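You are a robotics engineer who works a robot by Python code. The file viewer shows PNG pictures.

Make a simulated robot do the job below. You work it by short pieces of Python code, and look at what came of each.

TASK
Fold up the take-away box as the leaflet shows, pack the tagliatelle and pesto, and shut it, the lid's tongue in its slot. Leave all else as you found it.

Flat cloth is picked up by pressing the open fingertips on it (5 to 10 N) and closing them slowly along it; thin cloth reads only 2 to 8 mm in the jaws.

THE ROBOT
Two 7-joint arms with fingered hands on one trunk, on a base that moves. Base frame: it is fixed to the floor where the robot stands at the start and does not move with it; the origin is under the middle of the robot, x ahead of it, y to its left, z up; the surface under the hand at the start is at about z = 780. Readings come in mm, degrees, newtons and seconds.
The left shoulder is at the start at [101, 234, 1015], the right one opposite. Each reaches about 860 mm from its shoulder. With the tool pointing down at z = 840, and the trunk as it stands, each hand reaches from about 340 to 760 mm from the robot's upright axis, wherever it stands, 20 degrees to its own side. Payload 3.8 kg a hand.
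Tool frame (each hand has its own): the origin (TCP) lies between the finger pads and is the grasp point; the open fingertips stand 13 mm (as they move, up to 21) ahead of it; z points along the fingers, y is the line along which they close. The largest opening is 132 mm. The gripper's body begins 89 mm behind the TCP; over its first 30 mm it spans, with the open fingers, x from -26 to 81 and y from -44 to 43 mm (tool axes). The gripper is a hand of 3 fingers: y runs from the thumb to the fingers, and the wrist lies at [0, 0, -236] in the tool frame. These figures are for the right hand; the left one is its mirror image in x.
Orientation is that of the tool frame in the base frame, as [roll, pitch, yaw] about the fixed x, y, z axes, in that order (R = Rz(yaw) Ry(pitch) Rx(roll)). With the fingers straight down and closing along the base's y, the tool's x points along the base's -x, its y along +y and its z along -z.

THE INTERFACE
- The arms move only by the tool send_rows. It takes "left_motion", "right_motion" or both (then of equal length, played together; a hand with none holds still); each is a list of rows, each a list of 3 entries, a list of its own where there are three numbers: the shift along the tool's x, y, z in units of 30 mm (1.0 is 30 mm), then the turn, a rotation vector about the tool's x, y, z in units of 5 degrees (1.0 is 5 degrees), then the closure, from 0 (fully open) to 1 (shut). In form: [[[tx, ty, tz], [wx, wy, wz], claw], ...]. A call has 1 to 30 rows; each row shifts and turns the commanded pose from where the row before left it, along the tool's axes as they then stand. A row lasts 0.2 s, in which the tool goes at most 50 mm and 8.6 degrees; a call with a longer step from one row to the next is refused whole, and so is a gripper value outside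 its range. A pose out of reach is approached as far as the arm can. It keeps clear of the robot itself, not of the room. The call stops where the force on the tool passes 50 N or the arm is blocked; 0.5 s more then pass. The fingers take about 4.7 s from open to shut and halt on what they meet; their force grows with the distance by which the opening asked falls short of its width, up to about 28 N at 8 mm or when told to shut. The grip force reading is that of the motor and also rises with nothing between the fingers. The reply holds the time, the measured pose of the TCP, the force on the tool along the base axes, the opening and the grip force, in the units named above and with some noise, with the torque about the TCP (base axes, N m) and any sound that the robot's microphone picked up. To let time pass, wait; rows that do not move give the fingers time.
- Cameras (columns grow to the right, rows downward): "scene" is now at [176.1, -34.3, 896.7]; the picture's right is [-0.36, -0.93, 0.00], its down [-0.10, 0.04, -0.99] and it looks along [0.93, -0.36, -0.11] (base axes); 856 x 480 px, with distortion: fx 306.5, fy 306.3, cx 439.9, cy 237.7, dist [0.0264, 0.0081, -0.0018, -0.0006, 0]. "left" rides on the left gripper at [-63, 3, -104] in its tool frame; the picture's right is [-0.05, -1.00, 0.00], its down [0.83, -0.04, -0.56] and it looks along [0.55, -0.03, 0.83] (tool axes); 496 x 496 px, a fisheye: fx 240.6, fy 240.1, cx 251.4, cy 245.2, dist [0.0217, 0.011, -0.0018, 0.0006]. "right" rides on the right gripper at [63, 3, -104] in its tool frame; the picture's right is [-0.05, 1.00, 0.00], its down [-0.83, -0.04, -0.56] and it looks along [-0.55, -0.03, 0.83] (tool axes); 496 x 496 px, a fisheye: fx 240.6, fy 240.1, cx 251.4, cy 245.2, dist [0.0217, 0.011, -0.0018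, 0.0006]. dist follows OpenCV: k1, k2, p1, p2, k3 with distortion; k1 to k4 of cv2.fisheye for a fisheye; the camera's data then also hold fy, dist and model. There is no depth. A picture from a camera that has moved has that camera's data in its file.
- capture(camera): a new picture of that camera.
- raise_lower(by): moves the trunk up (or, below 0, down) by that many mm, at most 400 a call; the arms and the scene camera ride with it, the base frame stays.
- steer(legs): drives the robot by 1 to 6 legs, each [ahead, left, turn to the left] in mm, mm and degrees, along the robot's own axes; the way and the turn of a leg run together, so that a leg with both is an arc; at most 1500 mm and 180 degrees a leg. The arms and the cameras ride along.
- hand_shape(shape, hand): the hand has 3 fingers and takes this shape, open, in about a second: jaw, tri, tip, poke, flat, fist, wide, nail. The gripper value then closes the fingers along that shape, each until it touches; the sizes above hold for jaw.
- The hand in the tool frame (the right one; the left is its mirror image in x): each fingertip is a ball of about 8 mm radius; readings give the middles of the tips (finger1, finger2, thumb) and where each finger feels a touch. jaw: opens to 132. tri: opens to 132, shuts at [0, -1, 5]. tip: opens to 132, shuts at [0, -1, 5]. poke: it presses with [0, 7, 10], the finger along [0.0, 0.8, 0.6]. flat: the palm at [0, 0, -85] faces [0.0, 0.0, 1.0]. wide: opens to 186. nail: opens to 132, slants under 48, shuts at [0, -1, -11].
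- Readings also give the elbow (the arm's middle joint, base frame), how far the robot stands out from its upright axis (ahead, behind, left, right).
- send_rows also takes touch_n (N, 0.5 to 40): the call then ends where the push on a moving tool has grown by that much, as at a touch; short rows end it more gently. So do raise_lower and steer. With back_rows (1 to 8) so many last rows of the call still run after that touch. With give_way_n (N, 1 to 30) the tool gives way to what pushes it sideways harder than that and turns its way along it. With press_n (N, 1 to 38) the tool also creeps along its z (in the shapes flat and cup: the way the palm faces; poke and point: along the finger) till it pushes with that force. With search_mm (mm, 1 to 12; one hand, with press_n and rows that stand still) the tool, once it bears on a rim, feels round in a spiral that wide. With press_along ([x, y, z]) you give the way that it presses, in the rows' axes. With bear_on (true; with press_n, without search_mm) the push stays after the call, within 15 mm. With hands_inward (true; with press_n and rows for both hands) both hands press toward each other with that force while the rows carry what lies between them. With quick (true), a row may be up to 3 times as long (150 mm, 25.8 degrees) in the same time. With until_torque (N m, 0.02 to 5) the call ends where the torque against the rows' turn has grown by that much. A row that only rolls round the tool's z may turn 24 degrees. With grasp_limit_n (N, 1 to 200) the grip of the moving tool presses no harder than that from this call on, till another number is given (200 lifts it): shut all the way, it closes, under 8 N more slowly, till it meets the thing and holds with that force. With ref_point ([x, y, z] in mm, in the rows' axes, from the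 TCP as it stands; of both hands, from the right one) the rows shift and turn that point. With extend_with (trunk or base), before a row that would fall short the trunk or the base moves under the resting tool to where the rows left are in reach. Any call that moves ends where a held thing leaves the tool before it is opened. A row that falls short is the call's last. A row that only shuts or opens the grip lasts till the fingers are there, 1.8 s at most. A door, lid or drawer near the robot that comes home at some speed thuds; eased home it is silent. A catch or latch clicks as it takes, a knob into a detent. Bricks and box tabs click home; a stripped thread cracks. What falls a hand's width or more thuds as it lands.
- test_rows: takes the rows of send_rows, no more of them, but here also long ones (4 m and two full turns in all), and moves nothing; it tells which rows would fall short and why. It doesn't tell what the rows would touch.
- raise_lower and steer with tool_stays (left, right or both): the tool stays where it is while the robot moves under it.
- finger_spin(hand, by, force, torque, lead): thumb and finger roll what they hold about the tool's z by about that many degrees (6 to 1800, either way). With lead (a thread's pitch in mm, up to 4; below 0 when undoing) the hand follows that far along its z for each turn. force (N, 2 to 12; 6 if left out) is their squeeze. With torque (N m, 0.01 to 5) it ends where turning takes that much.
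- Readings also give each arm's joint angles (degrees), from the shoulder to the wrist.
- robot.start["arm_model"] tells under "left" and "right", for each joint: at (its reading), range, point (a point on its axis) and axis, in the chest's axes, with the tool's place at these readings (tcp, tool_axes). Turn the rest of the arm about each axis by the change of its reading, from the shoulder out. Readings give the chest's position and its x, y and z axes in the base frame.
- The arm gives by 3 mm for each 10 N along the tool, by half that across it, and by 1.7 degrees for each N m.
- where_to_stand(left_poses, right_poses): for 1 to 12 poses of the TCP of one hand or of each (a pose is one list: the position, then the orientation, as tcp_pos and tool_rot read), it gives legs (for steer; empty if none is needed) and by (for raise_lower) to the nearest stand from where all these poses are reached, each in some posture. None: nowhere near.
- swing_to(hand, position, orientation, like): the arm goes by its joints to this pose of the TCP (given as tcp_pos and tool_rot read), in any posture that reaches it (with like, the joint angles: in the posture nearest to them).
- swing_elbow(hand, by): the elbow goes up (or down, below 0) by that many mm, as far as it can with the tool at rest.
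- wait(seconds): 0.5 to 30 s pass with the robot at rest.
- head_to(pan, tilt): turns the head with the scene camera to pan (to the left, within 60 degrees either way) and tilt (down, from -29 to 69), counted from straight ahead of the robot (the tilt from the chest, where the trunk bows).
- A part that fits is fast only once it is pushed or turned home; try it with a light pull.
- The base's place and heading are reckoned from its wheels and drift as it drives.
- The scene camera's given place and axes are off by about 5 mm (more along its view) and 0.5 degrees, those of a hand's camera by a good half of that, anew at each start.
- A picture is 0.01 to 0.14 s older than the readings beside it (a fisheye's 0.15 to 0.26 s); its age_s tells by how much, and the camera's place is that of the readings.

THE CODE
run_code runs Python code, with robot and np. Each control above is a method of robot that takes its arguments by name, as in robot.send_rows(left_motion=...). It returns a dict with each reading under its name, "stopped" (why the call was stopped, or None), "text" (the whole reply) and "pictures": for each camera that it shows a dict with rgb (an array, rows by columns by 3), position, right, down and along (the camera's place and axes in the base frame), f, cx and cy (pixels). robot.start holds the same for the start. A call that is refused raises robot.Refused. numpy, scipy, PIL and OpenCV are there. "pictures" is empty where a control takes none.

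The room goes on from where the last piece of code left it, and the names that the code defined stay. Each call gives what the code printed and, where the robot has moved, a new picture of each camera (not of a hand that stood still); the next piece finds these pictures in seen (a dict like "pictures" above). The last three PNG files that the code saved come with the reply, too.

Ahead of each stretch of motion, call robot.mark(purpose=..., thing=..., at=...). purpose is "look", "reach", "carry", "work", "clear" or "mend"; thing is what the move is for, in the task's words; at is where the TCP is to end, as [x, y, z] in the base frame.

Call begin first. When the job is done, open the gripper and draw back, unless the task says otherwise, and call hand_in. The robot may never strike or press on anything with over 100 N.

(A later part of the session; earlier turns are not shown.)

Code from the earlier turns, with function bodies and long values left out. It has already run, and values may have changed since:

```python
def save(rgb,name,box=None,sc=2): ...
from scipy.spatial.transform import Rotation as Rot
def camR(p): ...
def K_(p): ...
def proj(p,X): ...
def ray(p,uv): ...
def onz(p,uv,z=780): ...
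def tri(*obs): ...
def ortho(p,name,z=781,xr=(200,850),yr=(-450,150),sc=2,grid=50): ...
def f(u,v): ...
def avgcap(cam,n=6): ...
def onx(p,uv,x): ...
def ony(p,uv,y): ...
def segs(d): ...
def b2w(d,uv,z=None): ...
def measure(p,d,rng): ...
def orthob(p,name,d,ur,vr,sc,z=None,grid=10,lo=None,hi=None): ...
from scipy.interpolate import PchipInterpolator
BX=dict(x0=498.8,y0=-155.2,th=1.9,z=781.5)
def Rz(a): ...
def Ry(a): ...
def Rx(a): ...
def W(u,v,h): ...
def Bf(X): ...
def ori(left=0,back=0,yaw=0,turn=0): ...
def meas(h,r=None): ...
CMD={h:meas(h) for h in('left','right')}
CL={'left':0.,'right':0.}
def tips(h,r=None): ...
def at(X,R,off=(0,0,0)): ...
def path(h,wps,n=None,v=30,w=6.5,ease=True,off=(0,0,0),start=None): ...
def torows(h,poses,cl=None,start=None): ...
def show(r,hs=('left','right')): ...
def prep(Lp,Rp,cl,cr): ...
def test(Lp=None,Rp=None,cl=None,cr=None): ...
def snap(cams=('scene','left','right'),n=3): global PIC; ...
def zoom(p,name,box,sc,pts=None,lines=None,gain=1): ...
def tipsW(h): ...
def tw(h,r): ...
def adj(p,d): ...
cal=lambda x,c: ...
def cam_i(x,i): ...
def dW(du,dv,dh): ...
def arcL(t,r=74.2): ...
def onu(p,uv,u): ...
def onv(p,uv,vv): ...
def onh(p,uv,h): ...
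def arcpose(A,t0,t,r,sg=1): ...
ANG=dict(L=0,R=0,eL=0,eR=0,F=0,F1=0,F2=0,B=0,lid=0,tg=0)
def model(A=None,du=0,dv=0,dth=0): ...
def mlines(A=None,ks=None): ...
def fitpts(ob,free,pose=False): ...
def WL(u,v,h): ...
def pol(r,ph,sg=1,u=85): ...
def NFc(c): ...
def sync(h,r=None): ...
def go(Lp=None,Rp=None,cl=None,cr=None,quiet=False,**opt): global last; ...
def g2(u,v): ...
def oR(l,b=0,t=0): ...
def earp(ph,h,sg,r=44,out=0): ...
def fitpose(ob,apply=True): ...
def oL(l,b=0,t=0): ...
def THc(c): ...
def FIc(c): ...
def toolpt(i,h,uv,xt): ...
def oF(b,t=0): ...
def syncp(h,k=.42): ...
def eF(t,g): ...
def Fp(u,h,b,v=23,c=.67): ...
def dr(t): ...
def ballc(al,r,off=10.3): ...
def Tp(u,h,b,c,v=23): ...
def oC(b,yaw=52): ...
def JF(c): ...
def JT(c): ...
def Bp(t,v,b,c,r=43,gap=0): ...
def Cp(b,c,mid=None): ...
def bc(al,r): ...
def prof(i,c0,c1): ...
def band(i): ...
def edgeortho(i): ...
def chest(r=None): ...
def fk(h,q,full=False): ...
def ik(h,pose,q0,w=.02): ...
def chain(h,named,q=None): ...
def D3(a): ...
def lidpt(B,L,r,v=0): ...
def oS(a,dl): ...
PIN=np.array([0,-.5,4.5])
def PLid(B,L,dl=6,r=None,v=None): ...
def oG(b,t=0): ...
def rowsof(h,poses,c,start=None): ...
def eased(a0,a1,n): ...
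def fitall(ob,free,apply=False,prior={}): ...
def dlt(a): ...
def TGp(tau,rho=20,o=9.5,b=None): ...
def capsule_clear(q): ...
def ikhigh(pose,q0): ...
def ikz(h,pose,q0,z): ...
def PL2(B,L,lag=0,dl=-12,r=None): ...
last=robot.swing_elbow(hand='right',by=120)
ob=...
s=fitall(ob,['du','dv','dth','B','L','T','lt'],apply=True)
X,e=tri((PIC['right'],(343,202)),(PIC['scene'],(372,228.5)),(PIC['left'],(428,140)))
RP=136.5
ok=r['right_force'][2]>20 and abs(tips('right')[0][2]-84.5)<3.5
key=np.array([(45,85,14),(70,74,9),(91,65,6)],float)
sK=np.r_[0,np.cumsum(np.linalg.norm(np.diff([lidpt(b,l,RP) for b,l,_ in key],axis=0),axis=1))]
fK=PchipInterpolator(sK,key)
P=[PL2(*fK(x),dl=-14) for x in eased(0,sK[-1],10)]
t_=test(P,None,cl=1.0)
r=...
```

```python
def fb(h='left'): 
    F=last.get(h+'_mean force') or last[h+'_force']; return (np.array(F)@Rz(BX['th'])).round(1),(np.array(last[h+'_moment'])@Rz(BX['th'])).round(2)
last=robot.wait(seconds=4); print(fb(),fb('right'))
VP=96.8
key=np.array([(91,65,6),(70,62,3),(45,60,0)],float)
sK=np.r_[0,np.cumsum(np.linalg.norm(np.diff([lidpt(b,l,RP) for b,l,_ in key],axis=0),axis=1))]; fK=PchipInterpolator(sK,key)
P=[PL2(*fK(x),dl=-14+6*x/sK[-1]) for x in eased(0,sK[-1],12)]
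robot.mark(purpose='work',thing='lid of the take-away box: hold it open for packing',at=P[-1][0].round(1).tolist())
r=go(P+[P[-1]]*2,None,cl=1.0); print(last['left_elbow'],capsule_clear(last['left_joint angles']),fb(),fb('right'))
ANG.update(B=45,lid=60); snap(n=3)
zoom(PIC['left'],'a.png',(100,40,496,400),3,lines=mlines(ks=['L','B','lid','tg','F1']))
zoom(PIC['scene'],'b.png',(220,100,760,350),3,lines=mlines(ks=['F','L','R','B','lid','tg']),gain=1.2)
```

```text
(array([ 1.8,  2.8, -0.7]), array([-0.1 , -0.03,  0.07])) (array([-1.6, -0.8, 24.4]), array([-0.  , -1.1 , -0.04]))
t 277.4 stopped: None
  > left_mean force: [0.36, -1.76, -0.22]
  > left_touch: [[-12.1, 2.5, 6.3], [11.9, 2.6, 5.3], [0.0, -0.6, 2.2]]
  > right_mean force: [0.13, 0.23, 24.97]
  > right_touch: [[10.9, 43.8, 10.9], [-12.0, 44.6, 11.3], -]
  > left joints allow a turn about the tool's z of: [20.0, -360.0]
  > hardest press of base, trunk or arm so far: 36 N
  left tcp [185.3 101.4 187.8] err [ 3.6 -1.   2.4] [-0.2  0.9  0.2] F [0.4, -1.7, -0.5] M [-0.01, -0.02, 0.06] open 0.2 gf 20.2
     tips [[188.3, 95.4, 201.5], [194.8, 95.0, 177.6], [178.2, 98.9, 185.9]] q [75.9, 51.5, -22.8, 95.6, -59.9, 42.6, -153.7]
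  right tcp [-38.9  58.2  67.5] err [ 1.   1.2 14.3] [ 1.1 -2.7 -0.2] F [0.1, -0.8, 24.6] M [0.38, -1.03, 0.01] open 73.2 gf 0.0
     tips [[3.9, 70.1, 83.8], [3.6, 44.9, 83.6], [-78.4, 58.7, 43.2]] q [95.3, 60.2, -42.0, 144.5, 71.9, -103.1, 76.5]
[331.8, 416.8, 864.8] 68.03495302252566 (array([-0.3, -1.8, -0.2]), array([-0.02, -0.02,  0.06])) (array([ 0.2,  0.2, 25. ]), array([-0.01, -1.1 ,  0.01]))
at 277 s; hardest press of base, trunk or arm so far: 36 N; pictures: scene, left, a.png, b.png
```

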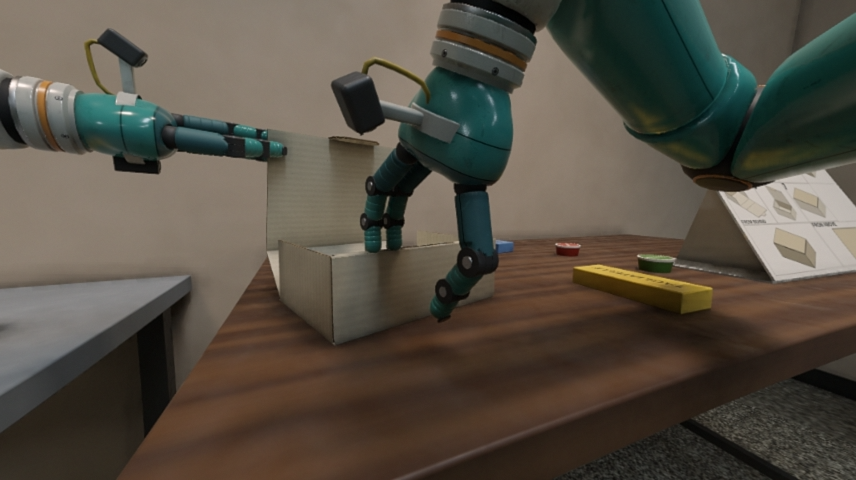

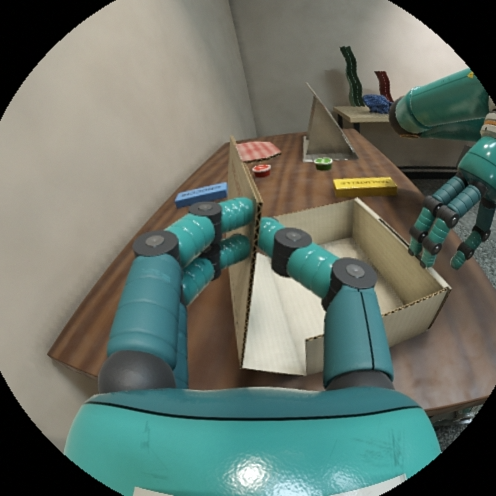

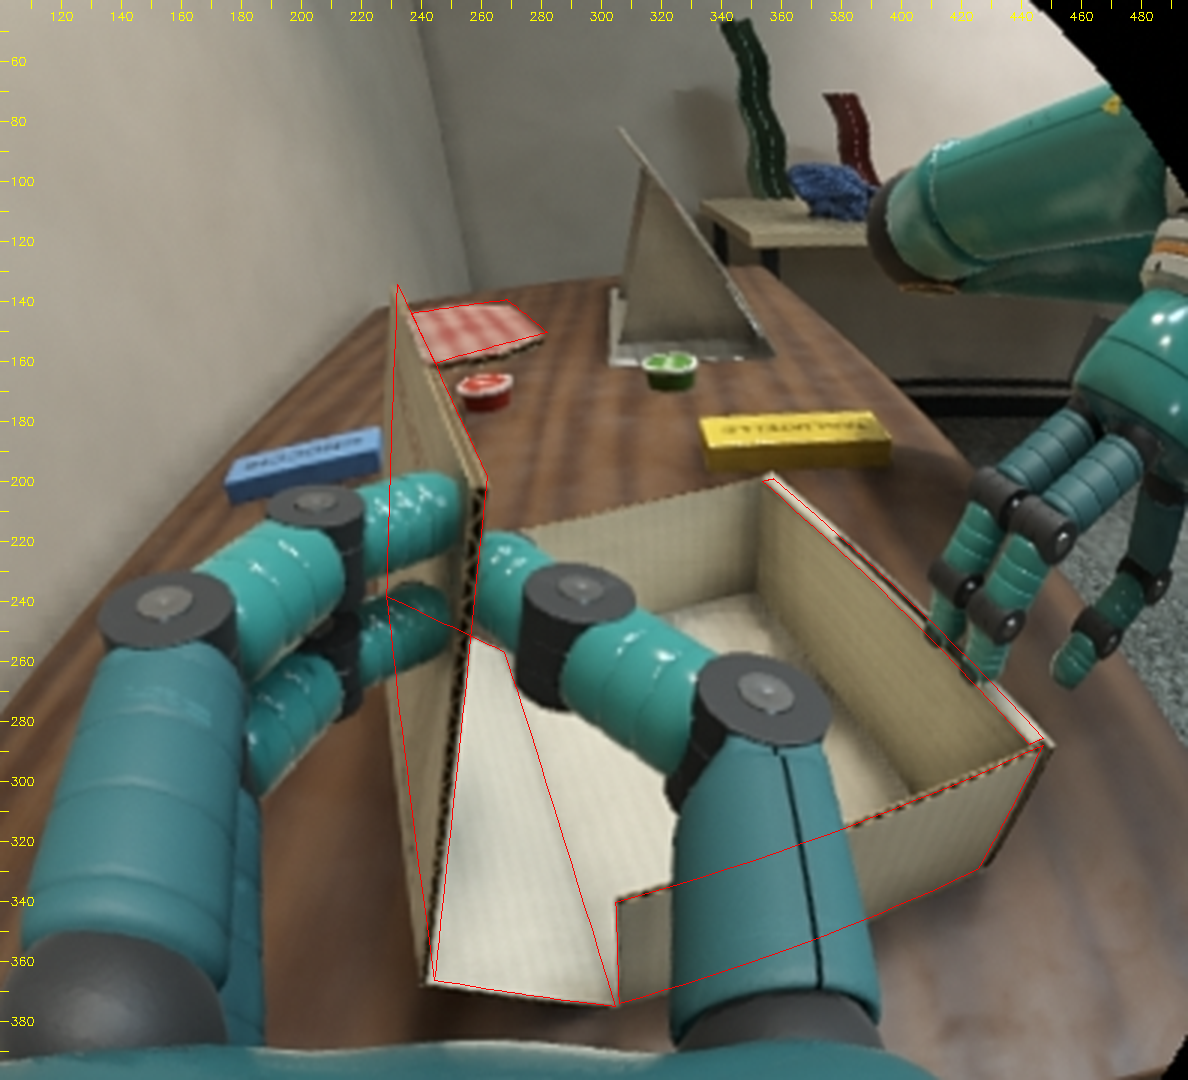

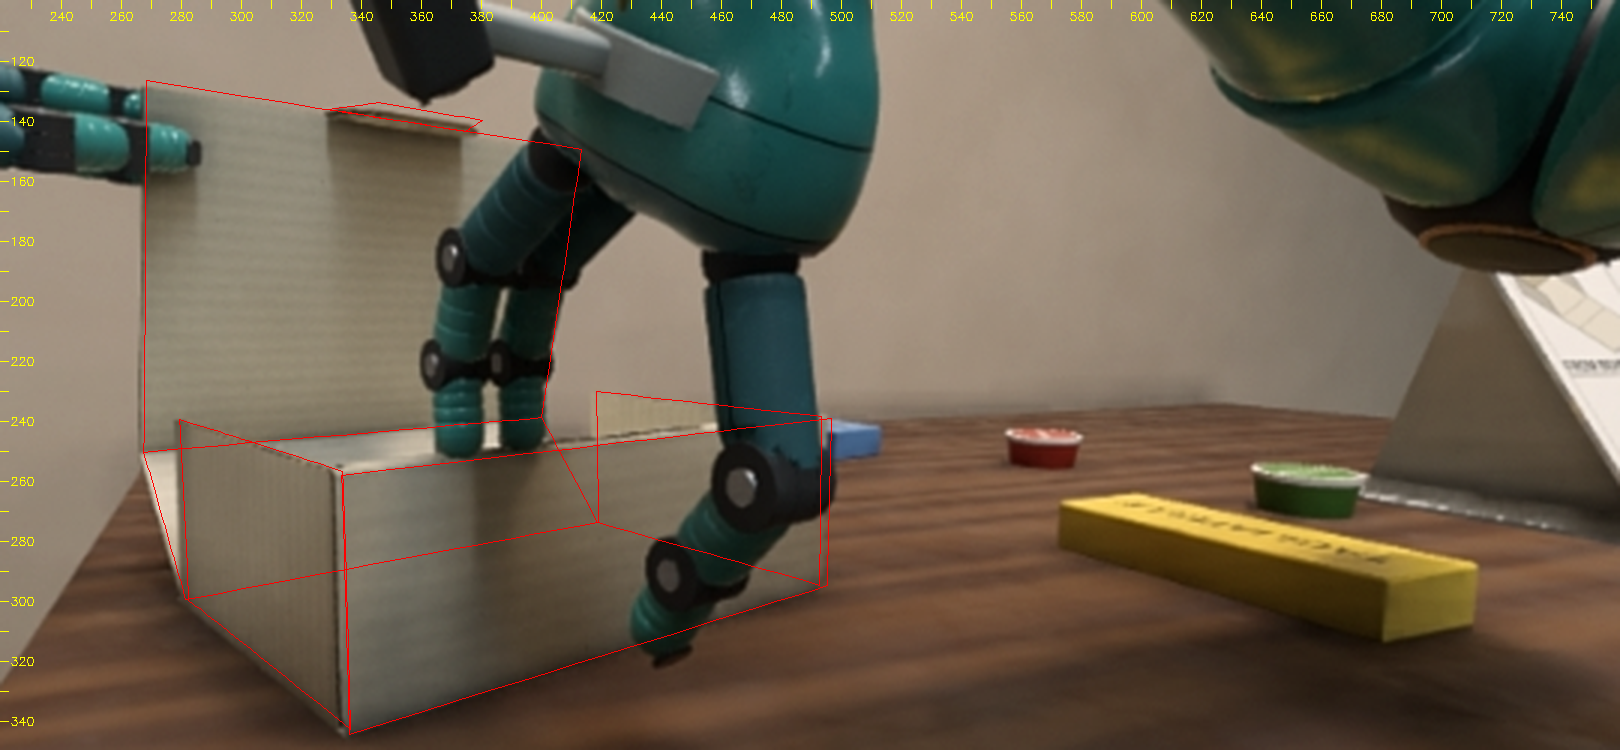

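```python
S_,L_=PIC['scene'],PIC['left']
cs=[tri((S_,a),(L_,b)) for a,b in [((680.5,292),(396.5,184)),((711.5,287),(390,176.5)),((573,267),(335,186.5)),((601,264),(333,179)),((656,257.5),(322.5,161))]]
for c in cs: print(c)
TG=np.mean([c[0] for c in cs[:4]],0); print(TG)
def oW(yaw,left=0,back=0): return ori(left=left,back=back,turn=yaw-BX['th'])
hov=(np.array([TG[0],TG[1],850.]),oW(2,-5))
RA=path('right',[at(W(2,55,104),oG(22),FIc(.44)),(W(-25,0,112),oG(12,15)),(W(-70,-130,108),oG(6,45)),hov],v=30,w=7)
lp=(CMD['left'][0]+dW(0,-.7,0),CMD['left'][1])
t_=test([lp],RA,cl=1.0,cr=.3)
if 'every row is in reach' in t_['text']:
    robot.mark(purpose='reach',thing='tagliatelle',at=[float(TG[0]),float(TG[1]),799.])
    r=go([lp],RA,cl=1.0,cr=[.44,.44,.44,.3]); print(last['right_elbow'],last['left_elbow'])
snap(n=3)
zoom(PIC['left'],'a.png',(100,40,496,400),3,lines=mlines(ks=['L','B','lid','tg','F1']))
zoom(PIC['right'],'b.png',(0,0,496,420),2.5,pts=[c[0] for c in cs])
```

```text
(array([ 389.1, -402.5,  807.5]), [3.3, 3.3])
(array([ 390.1, -455.1,  806.9]), [1.9, 1.9])
(array([ 537.8, -397.5,  806.1]), [3.3, 3.3])
(array([ 538.2, -453.9,  804.9]), [0.8, 0.8])
(array([ 558.7, -610.4,  803.4]), [1.2, 1.2])
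[ 463.8  -427.25  806.35]
every row is in reach
left fingertips at the last pose, as now bent (base frame): [[615.0, 15.0, 982.0], [622.0, 17.0, 959.0], [604.0, 15.0, 967.0]]
right fingertips at the last pose, as now bent (base frame): [[450.0, -383.0, 851.0], [474.0, -382.0, 850.0], [465.0, -473.0, 844.0]]
t 281.6 stopped: None
  > left_touch: [[-10.9, 3.0, 5.4], [11.9, 4.7, 5.1], [0.3, 1.7, 2.5]]
  > left joints allow a turn about the tool's z of: [20.0, -360.0]
  > right joints allow a turn about the tool's z of: [240.0, -100.0]
  > hardest press of base, trunk or arm so far: 36 N
  left tcp [184.5 100.4 189.3] err [ 2.8 -1.3  3.9] [-0.1  0.9  0.2] F [-0.2, 0.6, -0.4] M [0.0, -0.05, 0.01] open 0.0 gf 20.1
     tips [[189.6, 92.6, 202.8], [196.2, 93.6, 179.4], [180.5, 99.4, 188.6]] q [76.0, 51.6, -22.8, 95.8, -59.9, 42.6, -153.4]
  right tcp [-113.3 -263.2   71.1] err [-1.1 -0.2  1.1] [ 0.1  0.4 -0. ] F [0.2, 0.0, -1.1] M [-0.02, 0.02, 0.0] open 90.1 gf 0.2
     tips [[-107.7, -208.3, 71.1], [-84.4, -215.6, 69.2], [-131.5, -315.2, 62.9]] q [72.8, 105.3, -35.1, 102.5, 108.5, -89.6, -68.4]
[180.4, -539.5, 1075.3] [332.4, 414.6, 866.0]
at 282 s; hardest press of base, trunk or arm so far: 36 N; pictures: scene, right, a.png, b.png
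```

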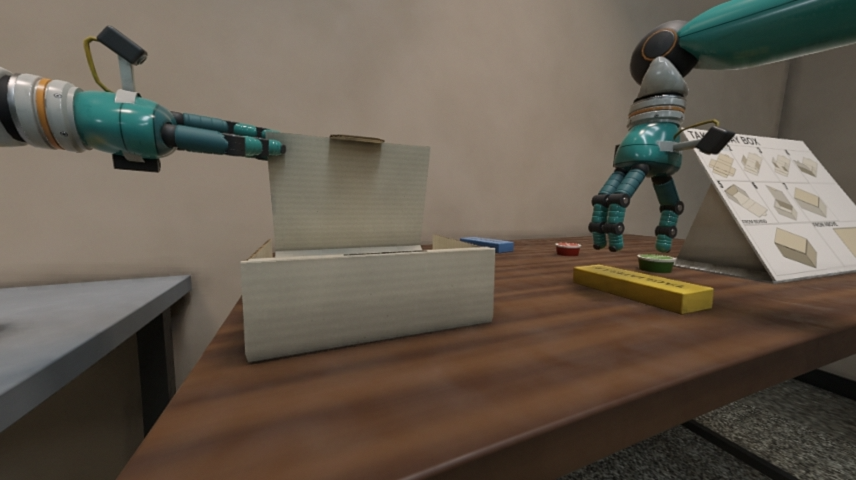

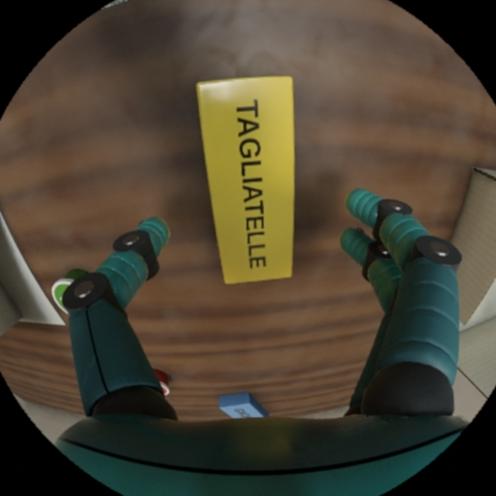

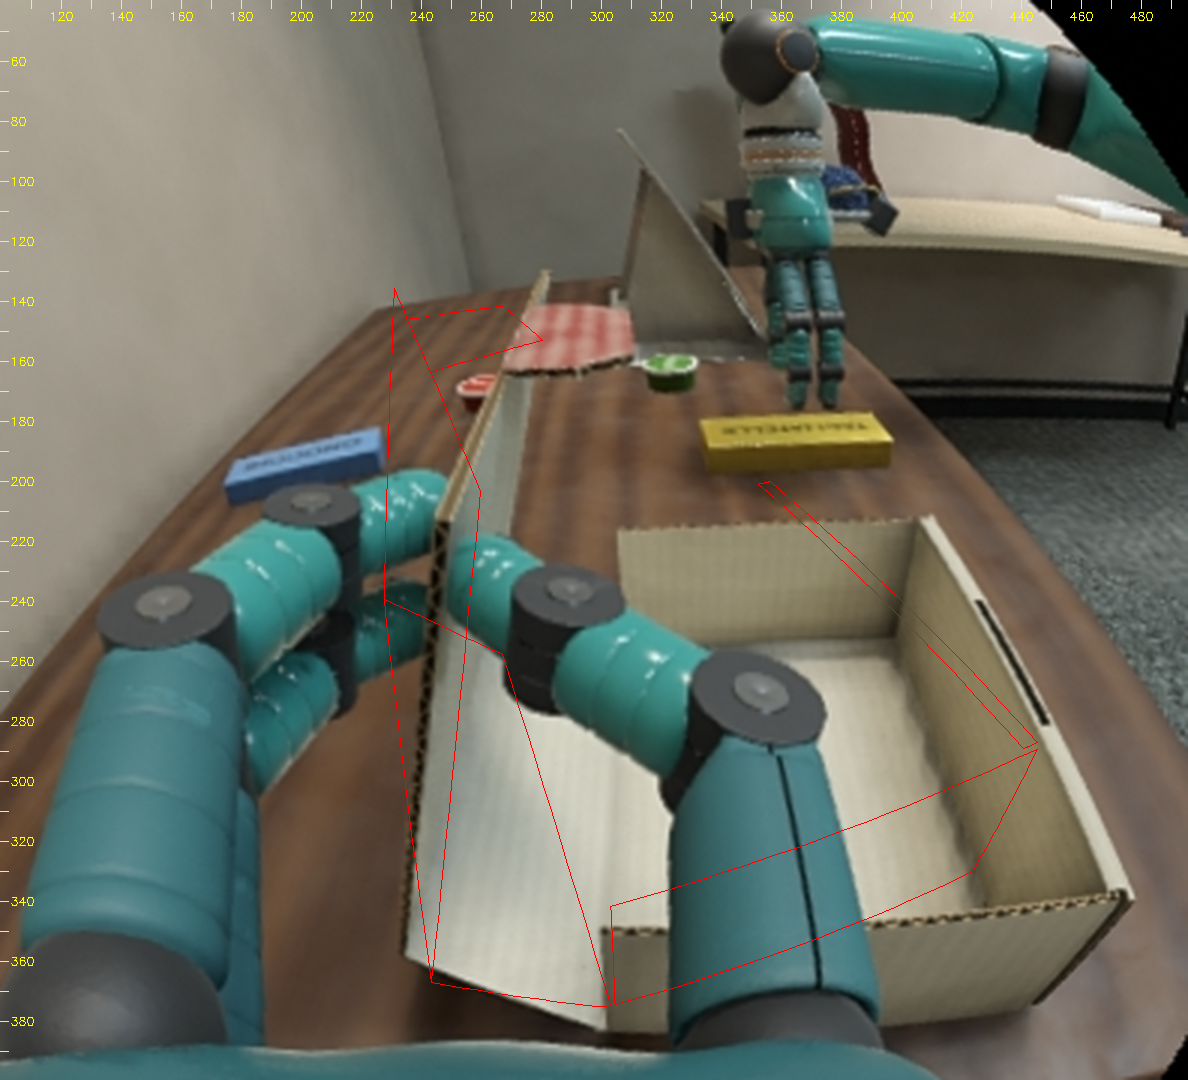

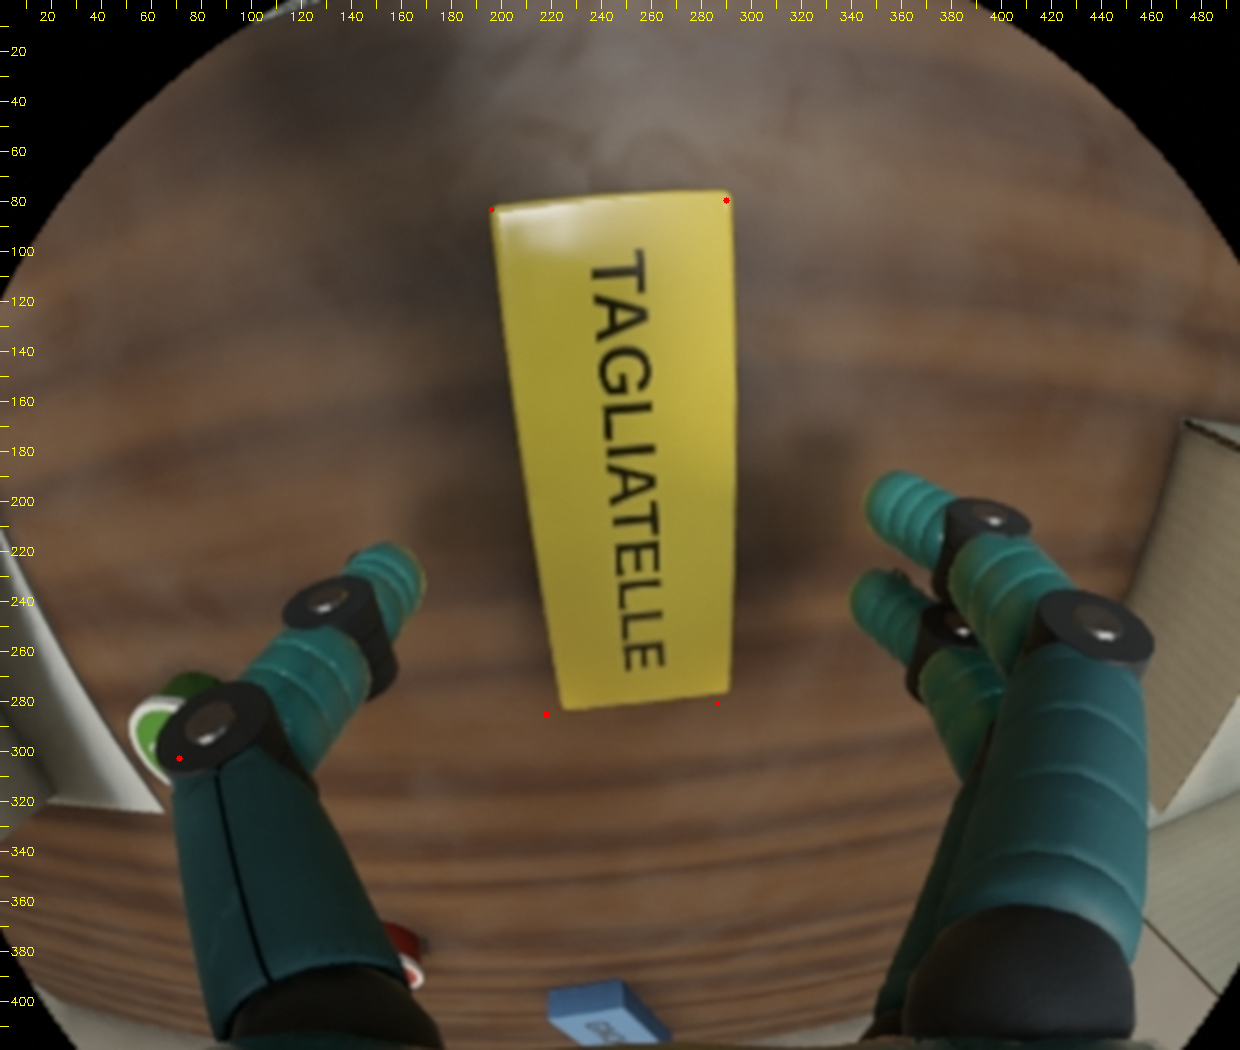

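```python
ob=[('scene',(-.5,108.4,.8),(248,362)),('scene',(0.5,108.4,76.8),(242,262)),('scene',(-.5,-108.4,.8),(493,321)),('scene',(.5,-108.4,76.8),(495,250)),
('scene',(160,105.5,76.5),(271,239)),('scene',(160,-105,76.5),(433,235)),('scene',('E',0,106.8),(268,130)),('scene',('E',0,-106.8),(430,147)),
('left',('H',0,106.8),(235,357)),('left',('E',0,106.8),(247,213)),('left',('E',0,-106.8),(281.5,130)),('left',(0,108.4,1),(445,374)),('left',(0.5,108.4,76.8),(476,338)),('left',(0.5,-108.4,76.8),(410,212)),('left',(160,-105.5,76.5),(305.5,216.5)),('left',(160,105.5,76.5),(300,350)),('left',('T',0,22),(310.5,160)),('left',('E',0,34),(267,165)),
('right',(0.5,-108.4,76.8),(473,167))]
s=fitall(ob,['du','dv','dth','B','L','T'],apply=True)
print(tips('left').round(1),last['left_fingertips'],last['left_touch'],W(81,0,0))
pp=[onz(PIC['right'],uv,804) for uv in [(291,76),(196,82.5),(291,276),(224.5,283)]]; print(np.round(pp,1),np.mean(pp,0))
zoom(PIC['left'],'a.png',(180,120,330,300),6,lines=mlines(ks=['lid','tg']))
zoom(PIC['scene'],'b.png',(160,100,520,380),4,lines=mlines(ks=['F','L','R','B','lid','tg']),gain=1.2)
```

```text
{'du': -22.2, 'dv': 64.6, 'dth': -18.9, 'B': 40.8, 'L': 64.3, 'T': 80.2} [ 3.2  2.7  3.6  1.8  4.8  0.6  4.2 -1.8  2.2  0.4  2.8 -1.3 -1.1  0.6  2.1 -1.5  3.2  0.5  0.9  0.8 -0.7  0.6 -1.8 -0.5 -1.  -0.4 -1.9 -0.6  0.4  0.2  2.3 -2.1 -1.8  0.   0.   0.1 58.1 28.8]
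{'x0': 430.4873113154423, 'y0': -89.10710340678921, 'th': 2.0848178887855795, 'z': 782.4}
[[191.3  95.  202.8]
 [197.3  98.1 179.4]
 [180.5  98.6 188.6]] [[-11.9, 9.2, 6.6], [12.4, 9.8, 5.6], [-0.3, -3.9, 1.5]] [[-10.9, 3.0, 5.4], [11.9, 4.7, 5.1], [0.3, 1.7, 2.5]] [511.43 -86.16 780.  ]
[[ 386.5 -401.1  804. ]
 [ 389.3 -455.5  804. ]
 [ 534.5 -393.4  804. ]
 [ 537.  -448.6  804. ]] [ 461.82 -424.64  804.  ]
at 282 s; hardest press of base, trunk or arm so far: 36 N; pictures: a.png, b.png
```

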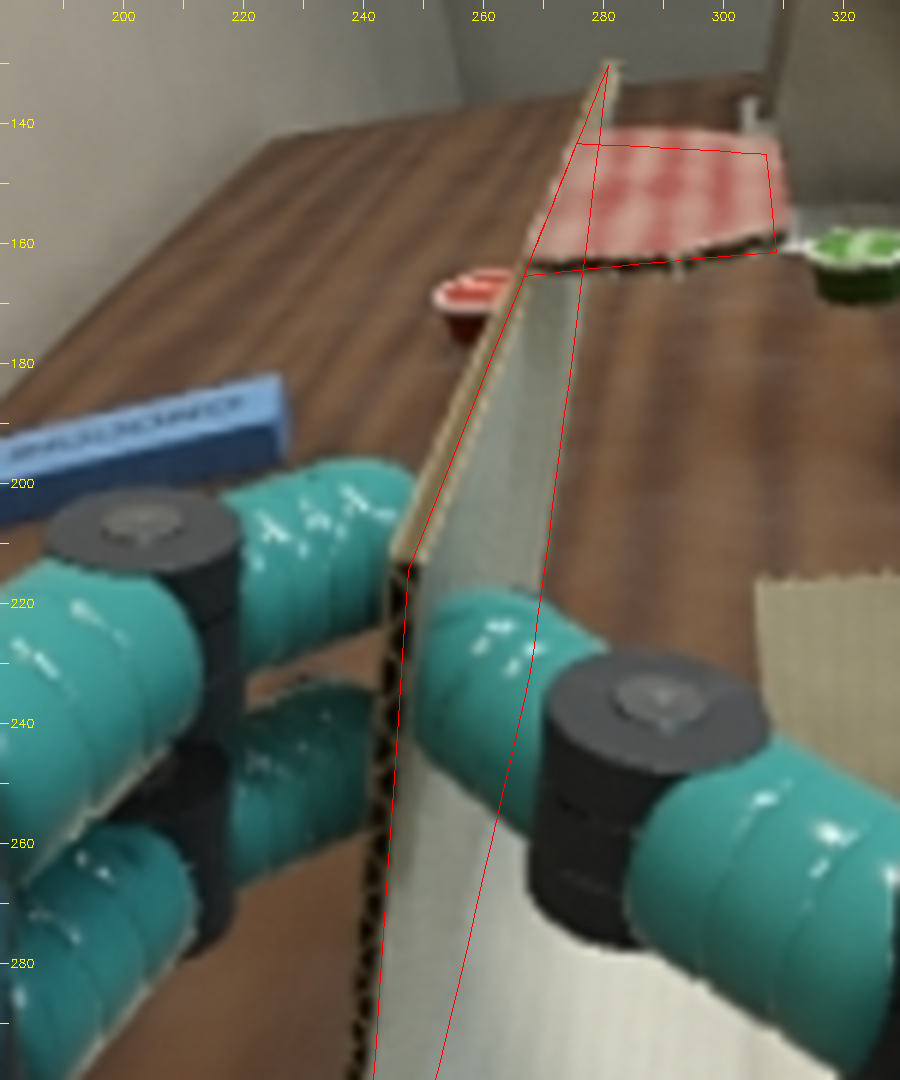

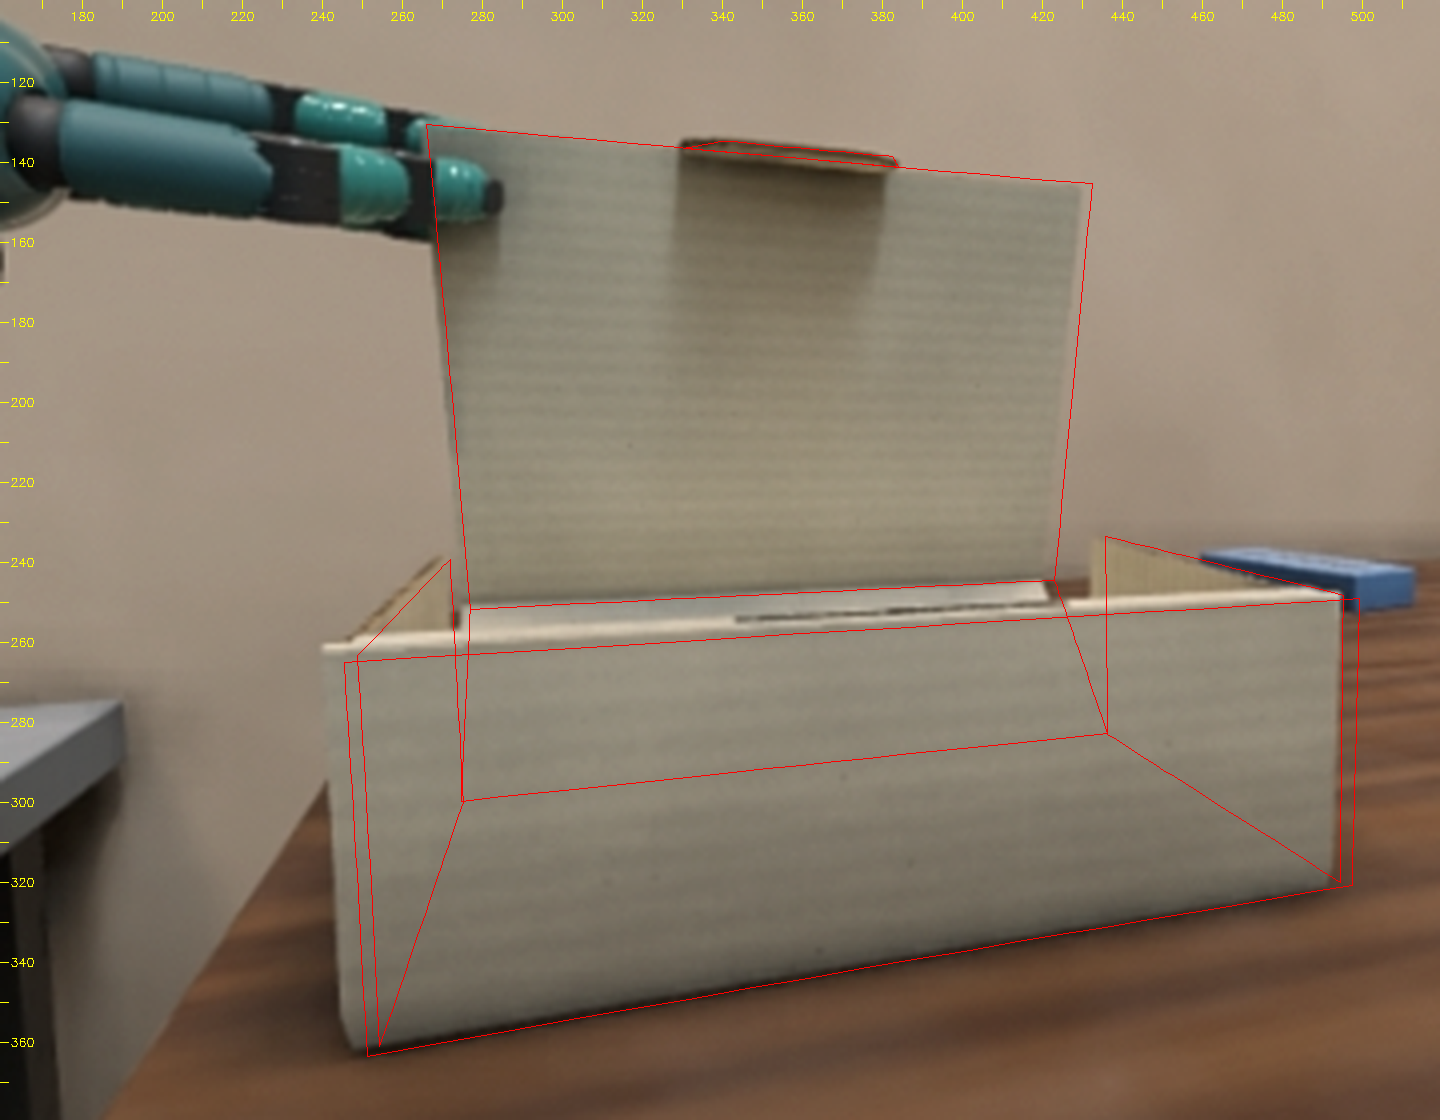

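```python
ob[-1]=('right',(0,-108.4,1),(473,167)); ob[1]=('scene',(0.5,108.4,76.8),(240.5,261.5)); ob[0]=('scene',(0,108.4,.5),(247.5,361.5))
s=fitall(ob,['du','dv','dth','B','L','T'],apply=True)
pm,Rm=meas('left'); Q=Bf(pm+Rm@PIN); print('pinch',Q,np.linalg.norm((Q-lidpt(s['B'],s['L'],0))[[0,2]]))
aN=s['B']+s['L']; Rrel=Rz(BX['th']).T@CMD['left'][1]
print('rel',np.degrees(Rot.from_matrix(oS(aN,0).T@CMD['left'][1]).as_rotvec()).round(1))
BX1=dict(BX)
def oZ(z,y):
    z=np.array(z,float); z/=np.linalg.norm(z); y=np.array(y,float); y-=z*(y@z); y/=np.linalg.norm(y); return Rz(BX['th'])@np.c_[np.cross(y,z),y,z]
for x0,y0,th in ((BX1['x0'],BX1['y0'],BX1['th']),(475,-130,3),(475,-135,10)):
    BX.update(x0=x0,y0=y0,th=th); print(BX); q=np.array(last['left_joint angles'])
    for B,L,lag in ((41,64,0),(60,76,4),(83,86,6),(89,84,6)):
        ps=at(W(*lidpt(B,L,RP,97)),oS(B+L-lag,-27),PIN)
        for z in (900,850):
            q=ikz('left',ps,q,z); print('   ',B,L,z,q.round(0),fk('left',q,True)[2][3].round(0),round(capsule_clear(q)))
    chain('right',[('put',(W(108,0,21),oG(5))),('put2',(W(43,-10,22),ori())),('prop',(W(-12,85,55),oZ((.5,.7,-.5),(0,0,1))))])
BX.update(BX1)
```

```text
{'du': 1.5, 'dv': 2.7, 'dth': -0.4, 'B': 41.8, 'L': 63.7, 'T': 79.9} [-0.   2.6  1.1  2.   2.   0.7  1.4 -1.7  0.7  0.3  1.5 -1.3 -2.7 -0.2  1.4 -2.3  1.4  1.1  0.   1.3  0.2  0.2 -2.9  2.  -1.9  2.5 -1.8  0.4 -0.2  0.8 -0.4 -0.3 -1.1 -0.   0.2 -0.1 -1.3 -1.2]
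{'x0': 431.8976237053378, 'y0': -86.30483682584506, 'th': 1.7275510420757632, 'z': 782.4}
pinch [182.31  94.67 189.01] 141.02743842199024
rel [-10.6   5.   -0.8]
{'x0': 431.8976237053378, 'y0': -86.30483682584506, 'th': 1.7275510420757632, 'z': 782.4}
    41 64 900 [ 101.   21.   17.   39.  -89.  114. -176.] [413. 236. 922.] 123
    41 64 850 [  98.   20.   17.   46.  -88.  112. -173.] [407. 237. 903.] 104
    60 76 900 [  88.   47.  -26.   81.  -53.   82. -188.] [373. 375. 900.] 101
    60 76 850 [  84.   32.   -4.   81.  -72.   98. -180.] [374. 313. 850.] 51
    83 86 900 [  77.   62.  -31.  112.  -62.   58. -205.] [318. 452. 900.] 104
    83 86 850 [  71.   52.  -19.  112.  -72.   69. -200.] [315. 423. 850.] 56
    89 84 900 [  75.   63.  -32.  116.  -65.   55. -207.] [309. 461. 900.] 106
    89 84 850 [  69.   53.  -20.  115.  -73.   66. -202.] [306. 434. 850.] 59
   put err 0.0 0.0 [109.  51. -62. 100.  83. -97.  70.] tcp [540. -83. 801.] elb [ 402. -355.  993.] wr [ 519.  -84. 1036.]
   put2 err 0.0 0.0 [114.  58. -70. 111.  94. -92. -13.] tcp [475. -95. 802.] elb [ 390. -381. 1027.] wr [ 475.  -95. 1038.]
   prop err 16.9 16.9 [  48.   -0.   -1.  143.   38. -106.  -16.] tcp [417.  -2. 835.] elb [ 191. -202.  691.] wr [ 329. -175.  954.]
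{'x0': 475, 'y0': -130, 'th': 3, 'z': 782.4}
    41 64 900 [ 106.   19.   16.   29.  -93.  106. -182.] [419. 219. 948.] 142
    41 64 850 [ 103.   18.   16.   36.  -92.  105. -178.] [414. 221. 928.] 128
    60 76 900 [  93.   36.  -21.   68.  -63.   87. -189.] [397. 312. 900.] 101
    60 76 850 [  91.   13.   15.   69.  -97.  110. -185.] [388. 212. 859.] 60
    83 86 900 [  84.   54.  -37.  103.  -66.   58. -204.] [353. 409. 900.] 101
    83 86 850 [  78.   44.  -23.  102.  -77.   70. -200.] [347. 377. 850.] 51
    89 84 900 [  83.   56.  -38.  107.  -69.   54. -205.] [346. 419. 900.] 101
    89 84 850 [  76.   46.  -25.  106.  -79.   66. -201.] [340. 389. 850.] 51
   put err 0.0 0.0 [107.  53. -59.  92.  82. -97.  58.] tcp [ 583. -124.  801.] elb [ 395. -369.  990.] wr [ 562. -125. 1036.]
   put2 err 0.0 0.0 [112.  62. -68. 104.  93. -93. -25.] tcp [ 518. -138.  802.] elb [ 379. -402. 1023.] wr [ 518. -138. 1038.]
   prop err 0.0 0.0 [ 70.  76. -42. 142.  49. -41.  35.] tcp [459. -46. 835.] elb [ 267. -505.  933.] wr [ 349. -218.  954.]
{'x0': 475, 'y0': -135, 'th': 10, 'z': 782.4}
    41 64 900 [ 101.   19.   17.   41.  -92.  105. -174.] [411. 229. 917.] 118
    41 64 850 [  97.   18.   17.   48.  -91.  104. -171.] [405. 231. 898.] 99
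    60 76 900 [  89.   45.  -28.   82.  -58.   73. -183.] [379. 363. 900.] 101
    60 76 850 [  84.   30.   -7.   82.  -78.   88. -177.] [376. 304. 850.] 51
    83 86 900 [  82.   57.  -37.  112.  -75.   51. -191.] [340. 427. 900.] 101
    83 86 850 [  75.   48.  -25.  112.  -84.   62. -189.] [335. 398. 850.] 52
    89 84 900 [  81.   58.  -38.  116.  -79.   48. -191.] [335. 433. 900.] 102
    89 84 850 [  74.   49.  -26.  115.  -87.   59. -189.] [329. 406. 850.] 53
   put err 0.0 0.0 [107.  53. -60.  92.  82. -96.  51.] tcp [ 581. -116.  801.] elb [ 397. -365.  990.] wr [ 561. -120. 1036.]
   put2 err 0.0 0.0 [112.  62. -69. 104.  93. -93. -32.] tcp [ 519. -137.  802.] elb [ 379. -401. 1024.] wr [ 519. -137. 1038.]
   prop err 0.0 0.0 [ 71.  82. -44. 140.  63. -31.  20.] tcp [448. -53. 835.] elb [ 255. -518.  961.] wr [ 360. -238.  954.]
at 282 s; hardest press of base, trunk or arm so far: 36 N; pictures: none, as the robot has not moved
```

```python
robot.mark(purpose='reach',thing='tagliatelle',at=[462.,-425.,799.])
last=robot.hand_shape(shape='jaw',hand='right'); CL['right']=0.0; print(last['right_opening'],last['right_fingertips'])
gp=(np.array([462.5,-425.5,798.]),oW(2.7,-5))
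RA=path('right',[gp],n=7)
pc_,Rc_=CMD['left']; piv=pc_+Rc_@PIN
LA=[at(piv,Rz(a)@Rc_,PIN) for a in eased(0,31,15)]
t_=test(LA,RA,cl=1.0,cr=1.0)
if 'every row is in reach' in t_['text']:
    r=go(LA,RA,cl=1.0,cr=1.0,grasp_limit_n=20); print(last['right_elbow'],last['left_elbow'],capsule_clear(last['left_joint angles']))
snap(n=3)
zoom(PIC['left'],'a.png',(100,40,496,400),3)
zoom(PIC['scene'],'b.png',(220,100,760,380),3,gain=1.2)
```

```text
130.8 [[11.5, 74.4, 5.5], [-11.6, 74.6, 4.6], [-0.5, -74.0, 5.3]]
every row is in reach
left fingertips at the last pose, as now bent (base frame): [[616.0, 17.0, 981.0], [620.0, 22.0, 958.0], [606.0, 13.0, 967.0]]
right fingertips at the last pose, as now bent (base frame): [[446.0, -353.0, 801.0], [470.0, -352.0, 801.0], [465.0, -499.0, 788.0]]
t 286.0 stopped: None
  > left_touch: [[-9.7, 3.3, 5.5], [11.5, 2.5, 4.3], [0.1, 0.9, 4.1]]
  > left joints allow a turn about the tool's z of: [130.0, -320.0]
  > right joints allow a turn about the tool's z of: [240.0, -100.0]
  > hardest press of base, trunk or arm so far: 36 N
  left tcp [181.1  98.7 187.4] err [4.5 0.1 2. ] [-0.3  1.1  0.2] F [0.3, -0.1, -0.9] M [-0.02, 0.03, -0.03] open 0.0 gf 20.0
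     tips [[189.4, 97.9, 200.5], [193.0, 101.7, 177.1], [180.0, 92.8, 185.4]] q [69.8, 50.2, -24.4, 121.9, -145.5, 37.9, -73.6]
  right tcp [  18.7 -339.7   20.3] err [-1.7  0.3  2.3] [-0.   0.4 -0.1] F [1.1, 0.2, 0.0] M [0.04, -0.03, 0.01] open 56.9 gf 0.0
     tips [[5.9, -305.0, 18.3], [30.4, -303.3, 17.5], [18.8, -377.9, 11.9]] q [67.7, 104.2, -37.7, 104.6, 105.6, -82.0, -68.5]
[182.4, -542.9, 1064.8] [313.2, 418.7, 839.9] 46.69255230900106
at 286 s; hardest press of base, trunk or arm so far: 36 N; pictures: scene, right, left, a.png, b.png
```

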